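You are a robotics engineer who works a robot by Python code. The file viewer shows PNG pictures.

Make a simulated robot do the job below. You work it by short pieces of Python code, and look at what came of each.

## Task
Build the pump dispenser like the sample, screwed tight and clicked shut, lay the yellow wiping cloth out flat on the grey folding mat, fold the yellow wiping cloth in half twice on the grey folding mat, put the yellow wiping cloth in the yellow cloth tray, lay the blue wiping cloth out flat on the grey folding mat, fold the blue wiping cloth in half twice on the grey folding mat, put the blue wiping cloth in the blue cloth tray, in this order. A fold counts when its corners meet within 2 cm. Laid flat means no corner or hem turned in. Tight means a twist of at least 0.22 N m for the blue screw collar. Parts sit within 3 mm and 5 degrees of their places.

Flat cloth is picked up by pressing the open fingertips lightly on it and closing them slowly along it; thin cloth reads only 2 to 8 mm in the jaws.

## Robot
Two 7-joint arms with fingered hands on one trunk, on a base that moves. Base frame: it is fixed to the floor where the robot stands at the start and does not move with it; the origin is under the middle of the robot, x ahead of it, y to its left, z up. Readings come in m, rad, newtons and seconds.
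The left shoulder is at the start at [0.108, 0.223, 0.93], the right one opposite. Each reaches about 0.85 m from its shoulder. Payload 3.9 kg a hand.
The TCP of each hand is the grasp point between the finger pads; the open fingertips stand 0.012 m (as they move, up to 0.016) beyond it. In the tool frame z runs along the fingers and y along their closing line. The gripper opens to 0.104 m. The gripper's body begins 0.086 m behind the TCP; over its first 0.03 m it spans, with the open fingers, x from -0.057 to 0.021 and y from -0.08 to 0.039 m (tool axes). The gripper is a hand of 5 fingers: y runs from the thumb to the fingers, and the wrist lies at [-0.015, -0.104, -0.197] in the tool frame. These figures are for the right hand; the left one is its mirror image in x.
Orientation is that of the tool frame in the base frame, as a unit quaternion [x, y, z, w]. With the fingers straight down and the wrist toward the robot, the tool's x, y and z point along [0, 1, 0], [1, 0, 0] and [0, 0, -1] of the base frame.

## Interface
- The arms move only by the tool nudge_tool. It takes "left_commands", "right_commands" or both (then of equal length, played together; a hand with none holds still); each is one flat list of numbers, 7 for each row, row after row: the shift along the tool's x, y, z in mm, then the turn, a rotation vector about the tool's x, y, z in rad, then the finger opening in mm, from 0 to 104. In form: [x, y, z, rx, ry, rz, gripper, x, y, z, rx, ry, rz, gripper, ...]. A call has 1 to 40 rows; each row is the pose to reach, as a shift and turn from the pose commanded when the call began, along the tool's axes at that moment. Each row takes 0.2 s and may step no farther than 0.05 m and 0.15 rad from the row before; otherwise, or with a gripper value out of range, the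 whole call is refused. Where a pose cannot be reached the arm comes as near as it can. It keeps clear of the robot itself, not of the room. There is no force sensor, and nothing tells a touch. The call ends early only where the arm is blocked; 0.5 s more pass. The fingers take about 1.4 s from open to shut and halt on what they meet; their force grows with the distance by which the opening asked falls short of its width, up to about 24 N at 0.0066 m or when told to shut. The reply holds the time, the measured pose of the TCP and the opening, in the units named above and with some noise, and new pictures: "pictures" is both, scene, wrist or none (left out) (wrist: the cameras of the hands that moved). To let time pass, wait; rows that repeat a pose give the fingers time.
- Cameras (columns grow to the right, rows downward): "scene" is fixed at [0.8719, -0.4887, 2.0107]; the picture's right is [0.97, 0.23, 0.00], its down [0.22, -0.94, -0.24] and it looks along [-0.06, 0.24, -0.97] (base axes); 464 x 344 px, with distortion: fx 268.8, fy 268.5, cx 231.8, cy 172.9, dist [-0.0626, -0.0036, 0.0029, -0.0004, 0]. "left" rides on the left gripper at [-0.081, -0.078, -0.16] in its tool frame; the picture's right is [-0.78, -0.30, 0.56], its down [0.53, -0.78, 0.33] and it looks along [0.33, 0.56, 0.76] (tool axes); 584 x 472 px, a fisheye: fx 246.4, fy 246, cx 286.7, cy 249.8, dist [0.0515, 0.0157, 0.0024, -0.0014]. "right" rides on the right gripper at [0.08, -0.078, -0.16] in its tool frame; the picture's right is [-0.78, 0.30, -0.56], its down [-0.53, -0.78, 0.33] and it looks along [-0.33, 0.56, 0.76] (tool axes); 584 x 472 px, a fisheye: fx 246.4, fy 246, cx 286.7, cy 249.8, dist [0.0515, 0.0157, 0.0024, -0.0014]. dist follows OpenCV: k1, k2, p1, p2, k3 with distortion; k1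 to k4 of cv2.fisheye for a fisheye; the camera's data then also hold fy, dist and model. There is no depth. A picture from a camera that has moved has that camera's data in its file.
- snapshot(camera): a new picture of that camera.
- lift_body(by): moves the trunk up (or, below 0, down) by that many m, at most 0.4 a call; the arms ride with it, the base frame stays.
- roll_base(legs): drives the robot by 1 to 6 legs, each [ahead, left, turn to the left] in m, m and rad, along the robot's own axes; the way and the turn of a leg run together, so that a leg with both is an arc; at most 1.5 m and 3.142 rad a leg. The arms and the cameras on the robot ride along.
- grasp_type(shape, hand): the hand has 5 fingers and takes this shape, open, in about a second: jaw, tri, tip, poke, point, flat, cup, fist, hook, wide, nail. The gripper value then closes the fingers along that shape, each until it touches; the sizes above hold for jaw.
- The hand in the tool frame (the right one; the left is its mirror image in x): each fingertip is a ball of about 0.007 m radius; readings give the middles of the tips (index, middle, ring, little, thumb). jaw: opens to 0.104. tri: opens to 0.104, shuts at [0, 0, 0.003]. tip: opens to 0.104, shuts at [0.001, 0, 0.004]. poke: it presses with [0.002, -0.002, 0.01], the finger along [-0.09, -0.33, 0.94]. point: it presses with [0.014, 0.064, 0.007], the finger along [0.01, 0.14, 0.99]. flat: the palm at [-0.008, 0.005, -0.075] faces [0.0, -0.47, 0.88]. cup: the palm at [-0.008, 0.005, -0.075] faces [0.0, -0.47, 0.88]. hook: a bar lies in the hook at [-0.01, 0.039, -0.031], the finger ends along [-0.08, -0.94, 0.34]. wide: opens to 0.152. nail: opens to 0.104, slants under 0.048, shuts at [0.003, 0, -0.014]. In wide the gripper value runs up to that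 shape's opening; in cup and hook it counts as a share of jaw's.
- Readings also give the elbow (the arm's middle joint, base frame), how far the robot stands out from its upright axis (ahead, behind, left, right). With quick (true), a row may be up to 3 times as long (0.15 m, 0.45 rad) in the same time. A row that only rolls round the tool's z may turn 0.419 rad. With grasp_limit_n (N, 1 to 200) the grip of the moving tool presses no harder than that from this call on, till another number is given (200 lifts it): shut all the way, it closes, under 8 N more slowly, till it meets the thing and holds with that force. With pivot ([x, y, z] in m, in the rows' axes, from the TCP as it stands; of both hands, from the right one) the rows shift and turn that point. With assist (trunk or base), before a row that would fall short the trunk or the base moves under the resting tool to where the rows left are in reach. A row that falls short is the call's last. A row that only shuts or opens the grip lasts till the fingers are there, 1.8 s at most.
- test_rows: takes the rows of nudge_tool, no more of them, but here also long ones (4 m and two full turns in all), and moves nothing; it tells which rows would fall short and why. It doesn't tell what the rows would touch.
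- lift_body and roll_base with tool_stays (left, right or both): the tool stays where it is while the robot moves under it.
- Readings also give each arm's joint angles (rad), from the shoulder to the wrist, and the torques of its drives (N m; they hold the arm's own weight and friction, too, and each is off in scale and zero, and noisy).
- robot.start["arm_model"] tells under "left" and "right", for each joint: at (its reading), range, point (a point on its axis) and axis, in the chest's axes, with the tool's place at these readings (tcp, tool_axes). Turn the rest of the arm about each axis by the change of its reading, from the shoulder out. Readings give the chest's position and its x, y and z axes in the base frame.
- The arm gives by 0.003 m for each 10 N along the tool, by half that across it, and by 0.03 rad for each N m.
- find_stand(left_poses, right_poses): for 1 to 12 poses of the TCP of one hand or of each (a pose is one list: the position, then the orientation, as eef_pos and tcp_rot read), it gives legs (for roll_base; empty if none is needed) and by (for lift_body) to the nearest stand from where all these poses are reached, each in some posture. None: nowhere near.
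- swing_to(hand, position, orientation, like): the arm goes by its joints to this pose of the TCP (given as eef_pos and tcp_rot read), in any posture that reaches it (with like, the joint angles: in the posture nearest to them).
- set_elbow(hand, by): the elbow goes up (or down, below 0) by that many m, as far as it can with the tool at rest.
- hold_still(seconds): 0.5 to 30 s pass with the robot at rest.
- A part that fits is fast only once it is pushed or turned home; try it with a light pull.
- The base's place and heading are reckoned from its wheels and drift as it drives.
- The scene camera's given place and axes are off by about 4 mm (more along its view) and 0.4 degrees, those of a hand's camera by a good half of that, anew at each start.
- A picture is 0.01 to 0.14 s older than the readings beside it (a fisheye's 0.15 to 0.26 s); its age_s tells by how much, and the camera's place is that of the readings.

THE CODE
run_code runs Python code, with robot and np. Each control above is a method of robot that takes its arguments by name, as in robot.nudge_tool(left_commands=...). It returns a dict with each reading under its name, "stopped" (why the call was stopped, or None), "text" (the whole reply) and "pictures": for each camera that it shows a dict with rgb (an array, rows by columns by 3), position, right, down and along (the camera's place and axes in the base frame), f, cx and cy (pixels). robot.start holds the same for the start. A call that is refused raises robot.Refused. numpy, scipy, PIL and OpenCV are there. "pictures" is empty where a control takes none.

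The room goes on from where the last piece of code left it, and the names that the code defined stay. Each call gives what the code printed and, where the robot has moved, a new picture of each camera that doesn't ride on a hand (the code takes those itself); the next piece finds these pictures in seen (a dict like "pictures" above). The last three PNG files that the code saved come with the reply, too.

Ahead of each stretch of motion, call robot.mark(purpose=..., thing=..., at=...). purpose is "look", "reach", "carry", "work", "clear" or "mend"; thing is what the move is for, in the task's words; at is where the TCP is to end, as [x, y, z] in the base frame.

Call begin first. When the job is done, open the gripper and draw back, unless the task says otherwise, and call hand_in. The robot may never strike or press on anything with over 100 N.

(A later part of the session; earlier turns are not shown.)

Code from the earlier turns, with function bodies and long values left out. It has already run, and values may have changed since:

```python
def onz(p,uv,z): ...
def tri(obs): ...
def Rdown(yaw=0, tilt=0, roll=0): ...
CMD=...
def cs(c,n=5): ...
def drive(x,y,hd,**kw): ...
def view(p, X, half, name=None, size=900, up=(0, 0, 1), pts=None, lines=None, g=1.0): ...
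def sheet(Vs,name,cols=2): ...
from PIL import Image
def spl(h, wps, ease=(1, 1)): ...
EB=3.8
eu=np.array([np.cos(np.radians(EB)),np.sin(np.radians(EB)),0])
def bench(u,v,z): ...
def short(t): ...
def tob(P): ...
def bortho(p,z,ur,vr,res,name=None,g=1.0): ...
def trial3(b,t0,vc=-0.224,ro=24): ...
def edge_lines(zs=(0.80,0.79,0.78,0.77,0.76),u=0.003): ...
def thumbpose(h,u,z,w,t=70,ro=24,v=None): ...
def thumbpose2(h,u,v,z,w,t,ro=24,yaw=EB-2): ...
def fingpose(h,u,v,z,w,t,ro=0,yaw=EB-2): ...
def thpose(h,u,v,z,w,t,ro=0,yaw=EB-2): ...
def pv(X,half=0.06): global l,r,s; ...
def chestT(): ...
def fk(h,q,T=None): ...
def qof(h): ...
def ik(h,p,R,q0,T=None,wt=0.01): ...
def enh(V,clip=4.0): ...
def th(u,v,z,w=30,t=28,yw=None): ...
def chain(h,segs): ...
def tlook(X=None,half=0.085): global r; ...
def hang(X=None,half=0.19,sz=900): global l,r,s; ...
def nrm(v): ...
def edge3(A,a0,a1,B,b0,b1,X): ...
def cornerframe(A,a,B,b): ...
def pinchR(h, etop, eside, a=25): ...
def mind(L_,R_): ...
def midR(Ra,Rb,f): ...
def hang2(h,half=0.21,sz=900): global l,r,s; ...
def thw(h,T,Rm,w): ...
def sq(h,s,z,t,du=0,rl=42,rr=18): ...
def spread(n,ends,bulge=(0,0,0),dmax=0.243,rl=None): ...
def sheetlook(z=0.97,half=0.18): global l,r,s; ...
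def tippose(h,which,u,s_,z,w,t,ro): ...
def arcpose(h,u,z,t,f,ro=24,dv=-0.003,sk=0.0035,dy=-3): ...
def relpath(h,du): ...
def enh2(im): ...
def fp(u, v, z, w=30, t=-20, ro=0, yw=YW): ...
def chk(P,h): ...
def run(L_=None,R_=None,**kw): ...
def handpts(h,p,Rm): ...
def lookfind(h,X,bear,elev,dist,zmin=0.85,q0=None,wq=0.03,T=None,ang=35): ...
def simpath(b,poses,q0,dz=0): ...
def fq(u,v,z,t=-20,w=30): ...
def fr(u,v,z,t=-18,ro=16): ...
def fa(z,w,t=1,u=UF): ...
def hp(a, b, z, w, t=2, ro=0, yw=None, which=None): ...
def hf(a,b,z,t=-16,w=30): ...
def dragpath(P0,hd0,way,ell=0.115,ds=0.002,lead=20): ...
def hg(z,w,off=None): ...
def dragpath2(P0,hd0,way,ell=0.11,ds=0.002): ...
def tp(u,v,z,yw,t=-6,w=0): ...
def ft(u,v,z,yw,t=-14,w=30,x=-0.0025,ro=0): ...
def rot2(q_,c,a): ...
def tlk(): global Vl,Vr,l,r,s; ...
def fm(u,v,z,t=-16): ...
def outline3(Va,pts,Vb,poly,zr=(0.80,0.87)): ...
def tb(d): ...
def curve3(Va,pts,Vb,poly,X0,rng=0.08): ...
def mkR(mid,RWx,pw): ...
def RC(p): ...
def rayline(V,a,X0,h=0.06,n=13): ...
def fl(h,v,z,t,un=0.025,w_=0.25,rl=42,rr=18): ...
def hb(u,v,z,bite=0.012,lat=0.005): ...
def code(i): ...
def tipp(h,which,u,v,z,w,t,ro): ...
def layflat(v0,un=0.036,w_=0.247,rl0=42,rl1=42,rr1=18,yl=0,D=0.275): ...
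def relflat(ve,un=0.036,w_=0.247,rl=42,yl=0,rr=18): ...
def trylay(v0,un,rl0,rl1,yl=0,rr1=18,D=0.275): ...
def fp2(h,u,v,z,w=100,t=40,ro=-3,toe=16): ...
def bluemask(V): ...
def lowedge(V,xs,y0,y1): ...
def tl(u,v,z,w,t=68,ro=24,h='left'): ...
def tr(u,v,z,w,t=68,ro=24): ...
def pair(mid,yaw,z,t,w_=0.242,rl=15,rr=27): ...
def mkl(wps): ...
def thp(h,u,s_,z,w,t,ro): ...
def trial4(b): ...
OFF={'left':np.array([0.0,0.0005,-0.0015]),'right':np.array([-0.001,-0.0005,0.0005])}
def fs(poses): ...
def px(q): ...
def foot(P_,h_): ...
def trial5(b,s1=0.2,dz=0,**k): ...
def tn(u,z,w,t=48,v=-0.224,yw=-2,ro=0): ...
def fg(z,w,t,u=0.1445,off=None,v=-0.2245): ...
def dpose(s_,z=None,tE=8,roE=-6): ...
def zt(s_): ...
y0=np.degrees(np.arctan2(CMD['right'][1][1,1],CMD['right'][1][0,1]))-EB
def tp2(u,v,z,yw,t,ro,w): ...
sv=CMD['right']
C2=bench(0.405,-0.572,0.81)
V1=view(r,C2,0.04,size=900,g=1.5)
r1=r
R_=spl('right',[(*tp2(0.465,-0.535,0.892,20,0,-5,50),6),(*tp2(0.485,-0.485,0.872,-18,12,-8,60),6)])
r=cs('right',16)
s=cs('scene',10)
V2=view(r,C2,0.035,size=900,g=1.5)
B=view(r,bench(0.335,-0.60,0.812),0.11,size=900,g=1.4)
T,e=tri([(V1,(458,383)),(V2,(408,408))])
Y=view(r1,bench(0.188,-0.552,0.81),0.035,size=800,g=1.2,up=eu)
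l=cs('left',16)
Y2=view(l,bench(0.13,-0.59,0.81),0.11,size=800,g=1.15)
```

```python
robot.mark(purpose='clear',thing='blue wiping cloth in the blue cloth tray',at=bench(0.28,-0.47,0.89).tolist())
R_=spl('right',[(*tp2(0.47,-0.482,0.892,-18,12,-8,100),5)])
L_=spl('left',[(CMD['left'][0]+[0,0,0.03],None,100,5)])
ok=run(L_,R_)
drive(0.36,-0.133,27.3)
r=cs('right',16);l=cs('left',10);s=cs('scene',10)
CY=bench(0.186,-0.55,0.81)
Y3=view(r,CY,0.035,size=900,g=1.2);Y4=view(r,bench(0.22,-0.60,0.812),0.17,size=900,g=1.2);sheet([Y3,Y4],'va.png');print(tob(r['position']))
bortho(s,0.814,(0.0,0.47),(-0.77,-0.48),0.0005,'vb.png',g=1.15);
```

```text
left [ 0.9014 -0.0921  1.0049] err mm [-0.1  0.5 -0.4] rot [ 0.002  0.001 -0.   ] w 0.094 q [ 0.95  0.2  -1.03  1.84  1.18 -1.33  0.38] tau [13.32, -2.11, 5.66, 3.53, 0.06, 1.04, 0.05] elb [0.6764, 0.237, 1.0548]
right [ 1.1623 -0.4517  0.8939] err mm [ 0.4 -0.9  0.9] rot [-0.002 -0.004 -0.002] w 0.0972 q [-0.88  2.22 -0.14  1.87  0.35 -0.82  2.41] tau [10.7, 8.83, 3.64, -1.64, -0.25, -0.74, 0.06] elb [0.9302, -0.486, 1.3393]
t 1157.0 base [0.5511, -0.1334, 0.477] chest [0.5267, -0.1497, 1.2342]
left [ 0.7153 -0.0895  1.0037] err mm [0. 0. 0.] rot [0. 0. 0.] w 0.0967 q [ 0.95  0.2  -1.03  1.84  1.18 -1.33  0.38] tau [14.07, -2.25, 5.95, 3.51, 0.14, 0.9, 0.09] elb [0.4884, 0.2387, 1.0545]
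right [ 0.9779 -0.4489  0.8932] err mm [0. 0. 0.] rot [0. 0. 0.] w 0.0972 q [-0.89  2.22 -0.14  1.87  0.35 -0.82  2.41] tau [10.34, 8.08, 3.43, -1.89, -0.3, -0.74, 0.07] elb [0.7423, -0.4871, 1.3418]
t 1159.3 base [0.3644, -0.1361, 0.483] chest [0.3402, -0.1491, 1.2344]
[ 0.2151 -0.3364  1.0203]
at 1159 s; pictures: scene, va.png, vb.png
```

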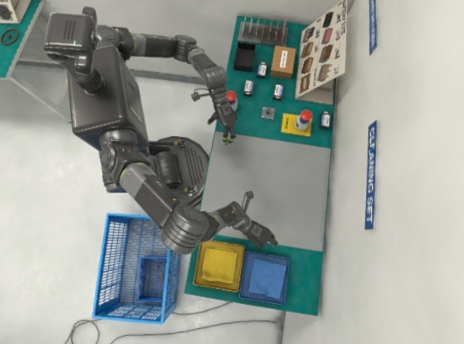

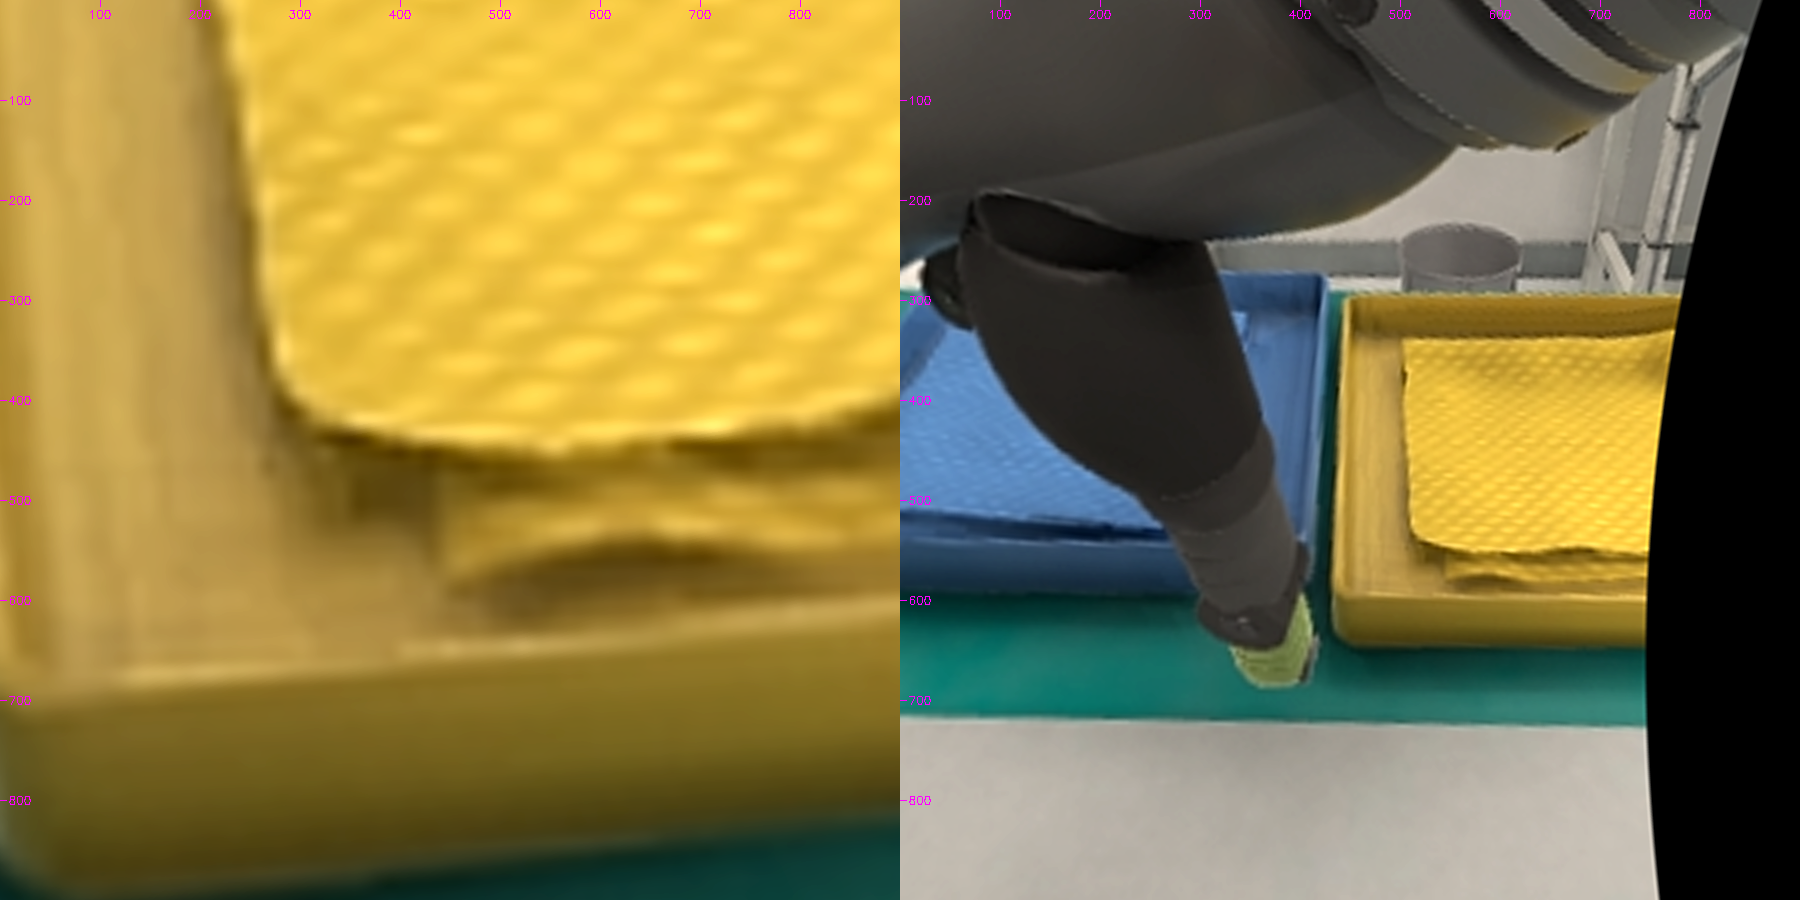

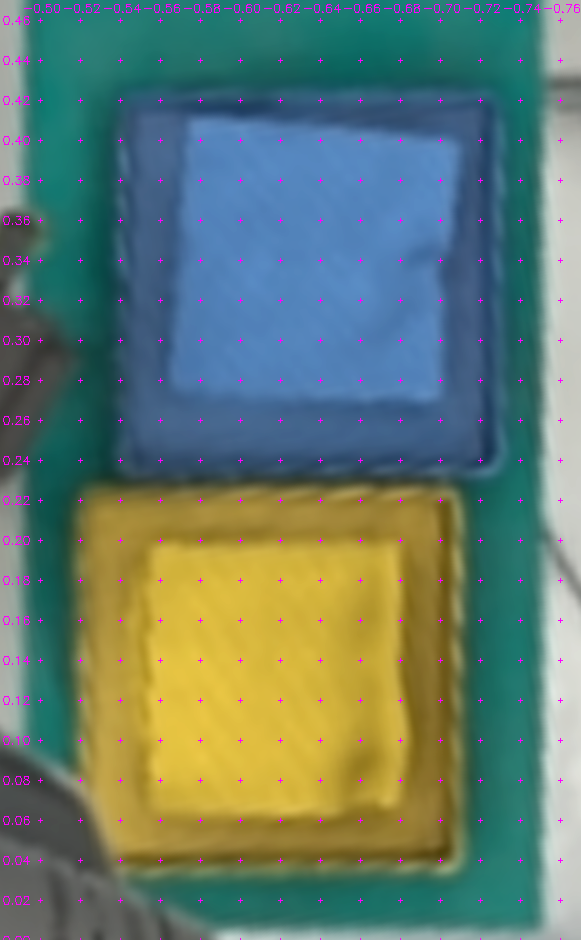

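```python
Bt,e=tri([(Y,(300,400)),(Y3,(445,580))]);print('bottom',tob(Bt).round(4),np.round(e,1).tolist())
for px3 in ((315,425),(295,405),(280,380)):
    Tt,e=tri([(Y,(405,352)),(Y3,px3)]);print('top',px3,tob(Tt).round(4),np.round(e,1).tolist(),round(float(np.linalg.norm(Tt-Bt)),4),round(float(np.linalg.norm((Tt-Bt)[:2])),4))
for z in (0.806,0.809,0.812): 
    M=onz(Y3,(345,520),z);print('mid',z,tob(M).round(4),round(float(np.linalg.norm(M-Bt)),4))
Y5=view(r,bench(0.189,-0.55,0.81),0.018,size=900,g=1.25);Y6=view(r1,bench(0.19,-0.552,0.81),0.018,size=900,g=1.15,up=eu);sheet([Y5,Y6],'va.png')
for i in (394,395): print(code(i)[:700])
```

```text
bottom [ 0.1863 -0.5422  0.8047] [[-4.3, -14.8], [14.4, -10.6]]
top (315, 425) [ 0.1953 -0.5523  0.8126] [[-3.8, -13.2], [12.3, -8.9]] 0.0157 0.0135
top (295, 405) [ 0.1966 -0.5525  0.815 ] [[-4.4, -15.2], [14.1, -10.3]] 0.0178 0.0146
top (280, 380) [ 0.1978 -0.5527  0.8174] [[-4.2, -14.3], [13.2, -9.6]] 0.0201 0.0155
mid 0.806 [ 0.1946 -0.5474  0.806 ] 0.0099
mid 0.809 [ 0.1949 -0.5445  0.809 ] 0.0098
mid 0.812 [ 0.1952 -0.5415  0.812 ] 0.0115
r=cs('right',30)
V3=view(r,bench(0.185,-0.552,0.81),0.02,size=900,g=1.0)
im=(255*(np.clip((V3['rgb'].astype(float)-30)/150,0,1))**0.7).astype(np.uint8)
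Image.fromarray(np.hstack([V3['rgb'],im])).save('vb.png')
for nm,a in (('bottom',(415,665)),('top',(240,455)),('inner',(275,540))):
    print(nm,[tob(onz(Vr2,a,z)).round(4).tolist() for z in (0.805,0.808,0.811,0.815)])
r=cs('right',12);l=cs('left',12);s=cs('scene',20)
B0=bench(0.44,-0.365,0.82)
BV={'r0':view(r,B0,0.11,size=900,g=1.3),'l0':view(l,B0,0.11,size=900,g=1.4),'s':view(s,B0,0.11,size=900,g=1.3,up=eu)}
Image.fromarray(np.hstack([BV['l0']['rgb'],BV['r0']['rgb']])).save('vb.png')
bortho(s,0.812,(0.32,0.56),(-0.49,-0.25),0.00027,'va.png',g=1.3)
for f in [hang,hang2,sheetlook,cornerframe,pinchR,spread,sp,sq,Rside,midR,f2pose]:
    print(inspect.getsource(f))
at 1159 s; pictures: va.png
```

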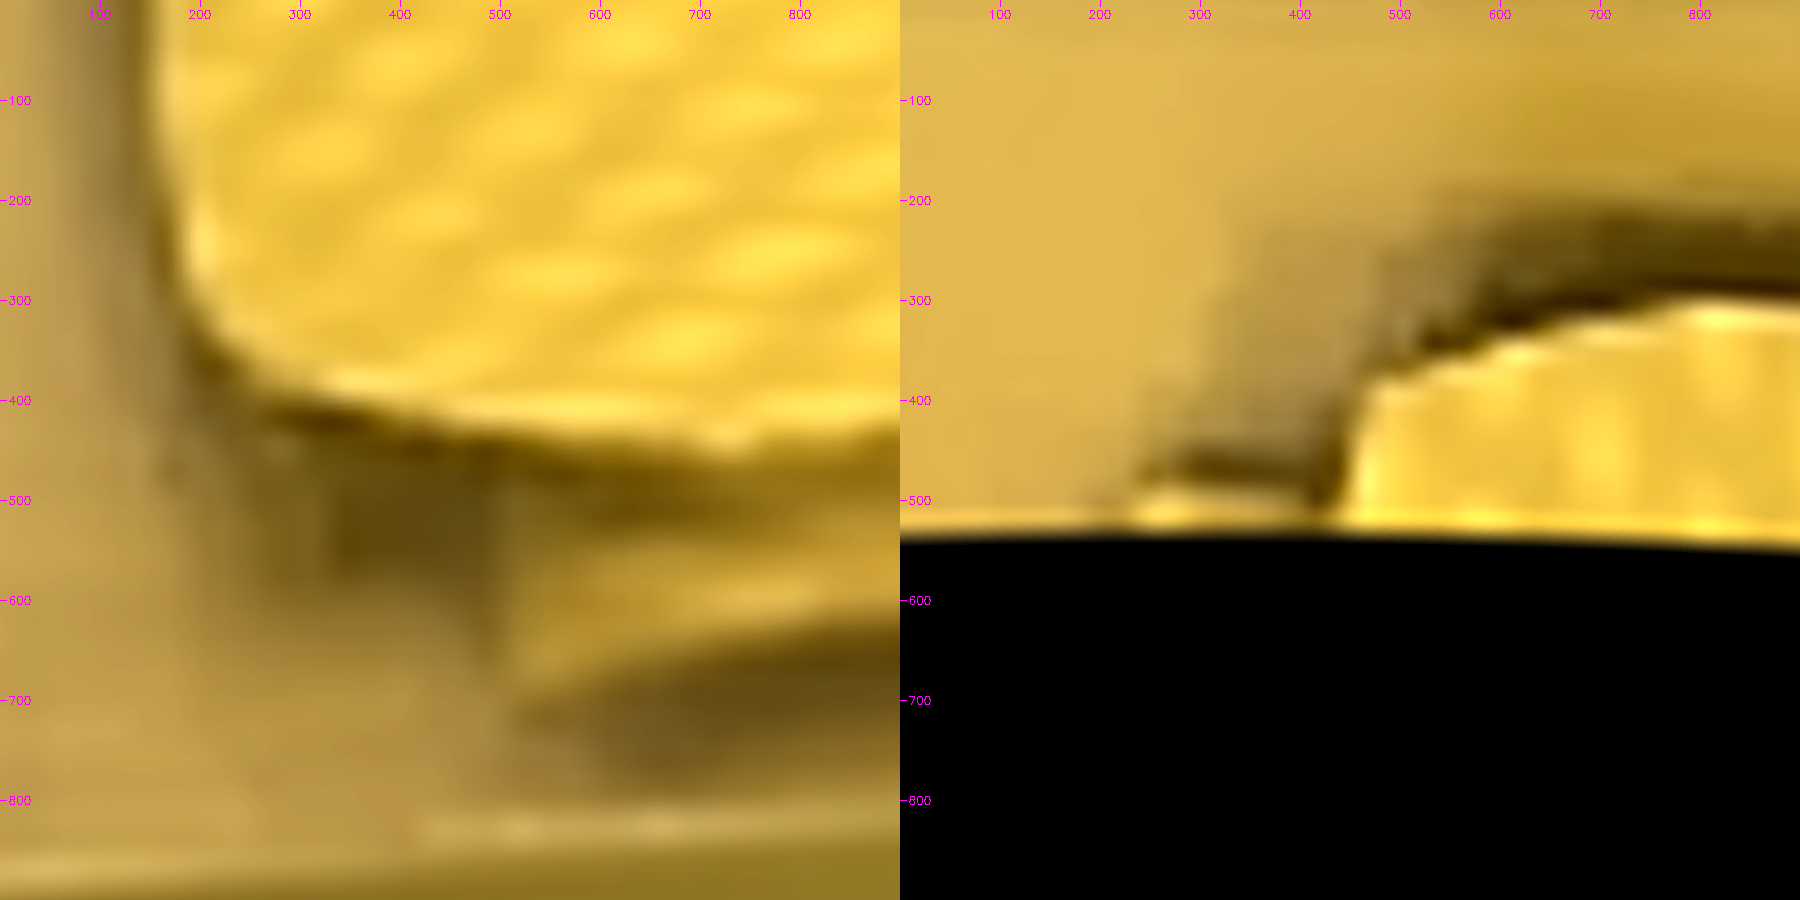

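```python
Ta=view(r,bench(0.225,-0.52,0.822),0.03,size=600,g=1.15);Tb=view(r1,bench(0.225,-0.52,0.822),0.03,size=600,g=1.15,up=eu)
Tc=view(r,bench(0.19,-0.553,0.812),0.012,size=600,g=1.0)
Tc['rgb']=(255*(np.clip((Tc['rgb'].astype(float)-30)/190,0,1))**0.8).astype(np.uint8)
sheet([Ta,Tb,Tc],'va.png',3)
Bt,e=tri([(Y6,(235,490)),(Y5,(505,705))]);print('bottom',tob(Bt).round(4),np.round(e,1).tolist())
for p5 in ((260,385),(235,370),(215,355),(200,325),(190,295)):
    Tt,e=tri([(Y6,(465,382)),(Y5,p5)]);print('top',p5,tob(Tt).round(4),np.round(e,1).tolist(),round(float(np.linalg.norm(Tt-Bt)),4),round(float(np.linalg.norm((Tt-Bt)[:2])),4))
for p6,p5 in (((800,300),(160,130)),((800,300),(165,200)),((800,300),(155,60))):
    Tt,e=tri([(Y6,p6),(Y5,p5)]);print('side edge',p5,tob(Tt).round(4),np.round(e,1).tolist())
```

```text
bottom [ 0.1865 -0.5422  0.8043] [[-10.5, -35.8], [31.3, -22.5]]
top (260, 385) [ 0.1955 -0.5525  0.8127] [[-7.1, -24.6], [20.6, -14.6]] 0.0161 0.0137
top (235, 370) [ 0.1963 -0.5526  0.8138] [[-8.9, -30.5], [25.4, -18.1]] 0.0171 0.0143
top (215, 355) [ 0.1969 -0.5526  0.8148] [[-10.0, -34.3], [28.6, -20.3]] 0.0181 0.0147
top (200, 325) [ 0.1976 -0.5528  0.8163] [[-9.3, -32.0], [26.6, -18.9]] 0.0194 0.0153
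top (190, 295) [ 0.1981 -0.5529  0.8177] [[-8.0, -27.6], [22.9, -16.2]] 0.0207 0.0158
side edge (160, 130) [ 0.1991 -0.566   0.814 ] [[0.5, 1.7], [-1.4, 0.9]]
side edge (165, 200) [ 0.1984 -0.5657  0.8109] [[-4.7, -16.6], [13.4, -9.5]]
side edge (155, 60) [ 0.1998 -0.5663  0.8171] [[5.5, 20.3], [-16.2, 11.3]]
at 1159 s; pictures: va.png
```

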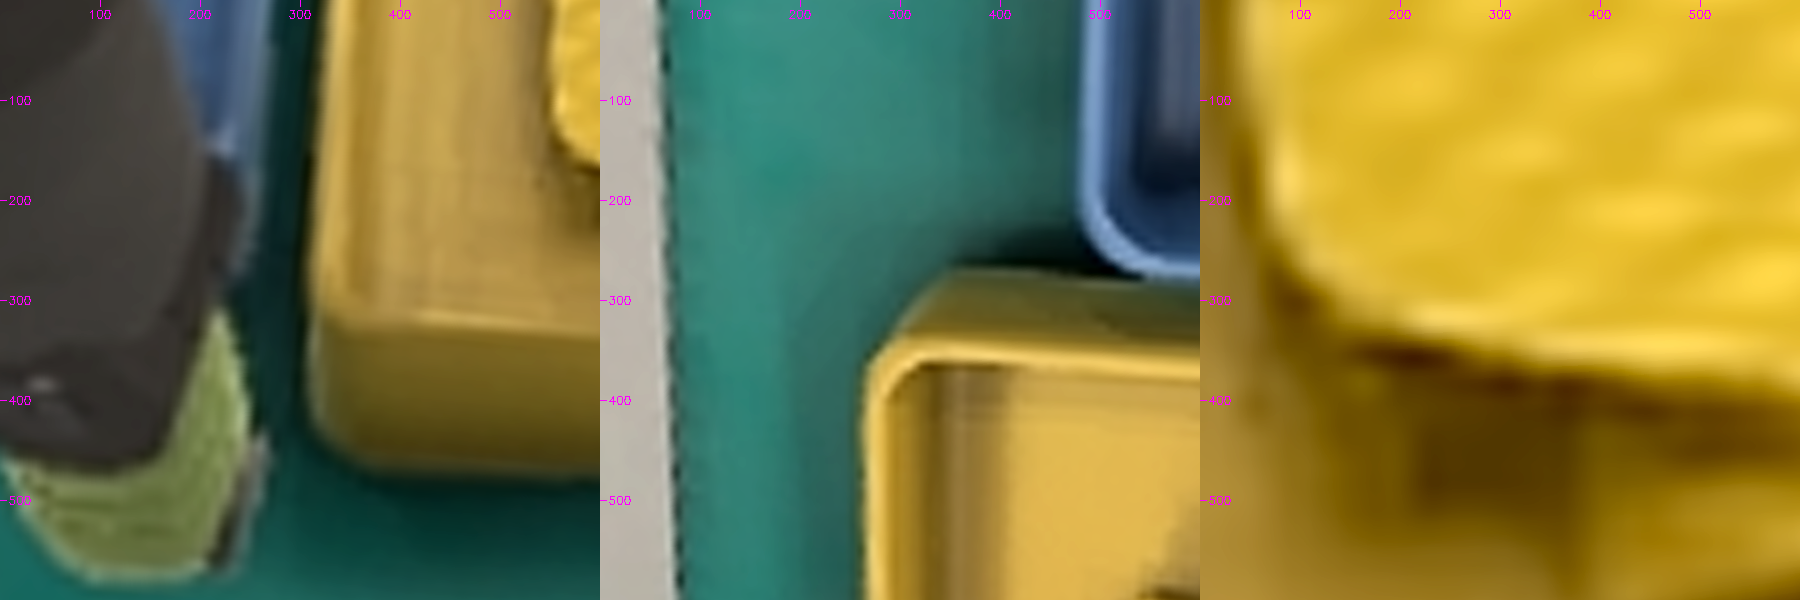

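```python
from PIL import Image
r = robot.snapshot(camera='scene')
im = Image.fromarray(np.asarray(r['pictures']['scene']['rgb']).astype('uint8'))
im.resize((im.width*3, im.height*3), Image.LANCZOS).save('final_scene.png')
print(r['text'][:1500])
print(CMD)
```

```text
taken
{'left': [array([ 0.7153, -0.0895,  1.0037]), array([[ 0.5395,  0.8133, -0.2179],
       [ 0.7551, -0.5819, -0.302 ],
       [-0.3724, -0.0016, -0.9281]]), 100.0], 'right': [array([ 0.9779, -0.4489,  0.8932]), array([[ 0.2718,  0.9476,  0.1679],
       [ 0.9526, -0.2402, -0.1865],
       [-0.1364,  0.2106, -0.968 ]]), 100.0]}
at 1159 s; pictures: final_scene.png
```

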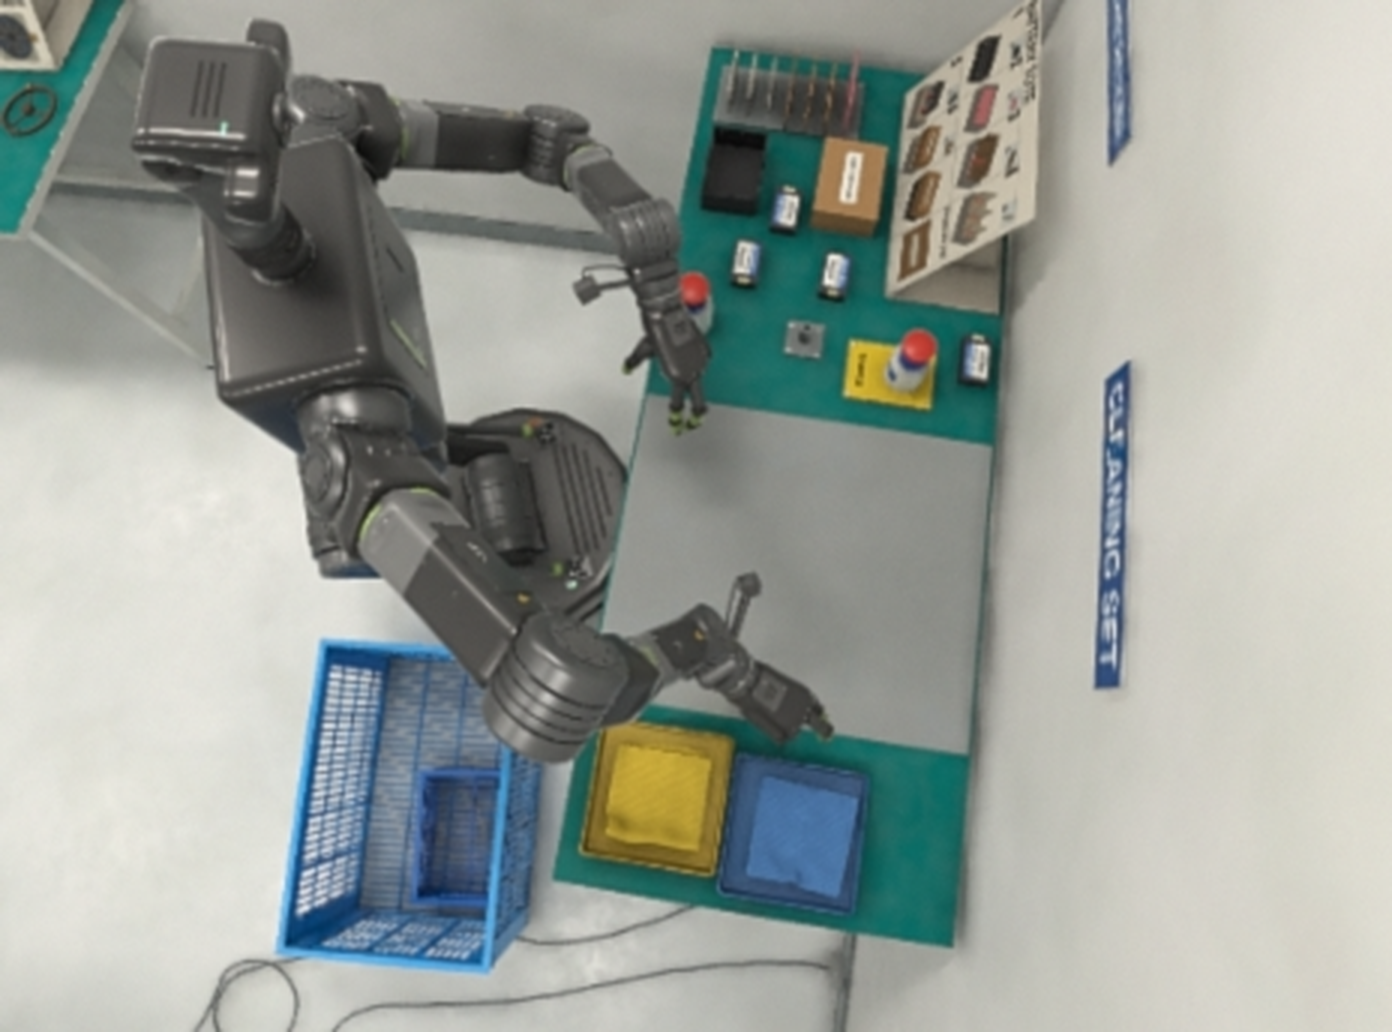

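```python
tgt = CMD['right'][0] + np.array([-0.02, 0.03, 0.09])
robot.mark(purpose='clear', thing='blue wiping cloth', at=[float(v) for v in tgt])
r = run(None, spl('right', [(tgt, None, 100, 5)]))
print(CMD['right'][0])
try:
    print(r['stopped']); print(r['text'][:900])
except Exception as e:
    print(e)
```

```text
right [ 0.9573 -0.4171  0.9838] err mm [-0.6  1.8  0.6] rot [-0.  0. -0.] w 0.0972 q [-0.53  2.31 -0.26  2.08  0.57 -0.86  2.23] tau [10.19, 10.47, 3.99, -1.8, -0.34, -0.74, 0.14] elb [0.7047, -0.4857, 1.4096]
t 1160.7 base [0.3646, -0.136, 0.483] chest [0.3394, -0.1488, 1.2339]
[ 0.9579 -0.4189  0.9832]
'bool' object is not subscriptable
at 1161 s; pictures: scene
```

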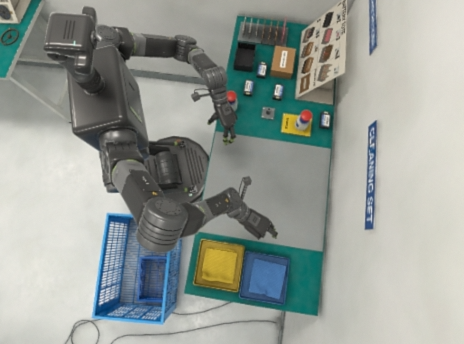

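Request:
hand_in()

```text
Handed in.
```

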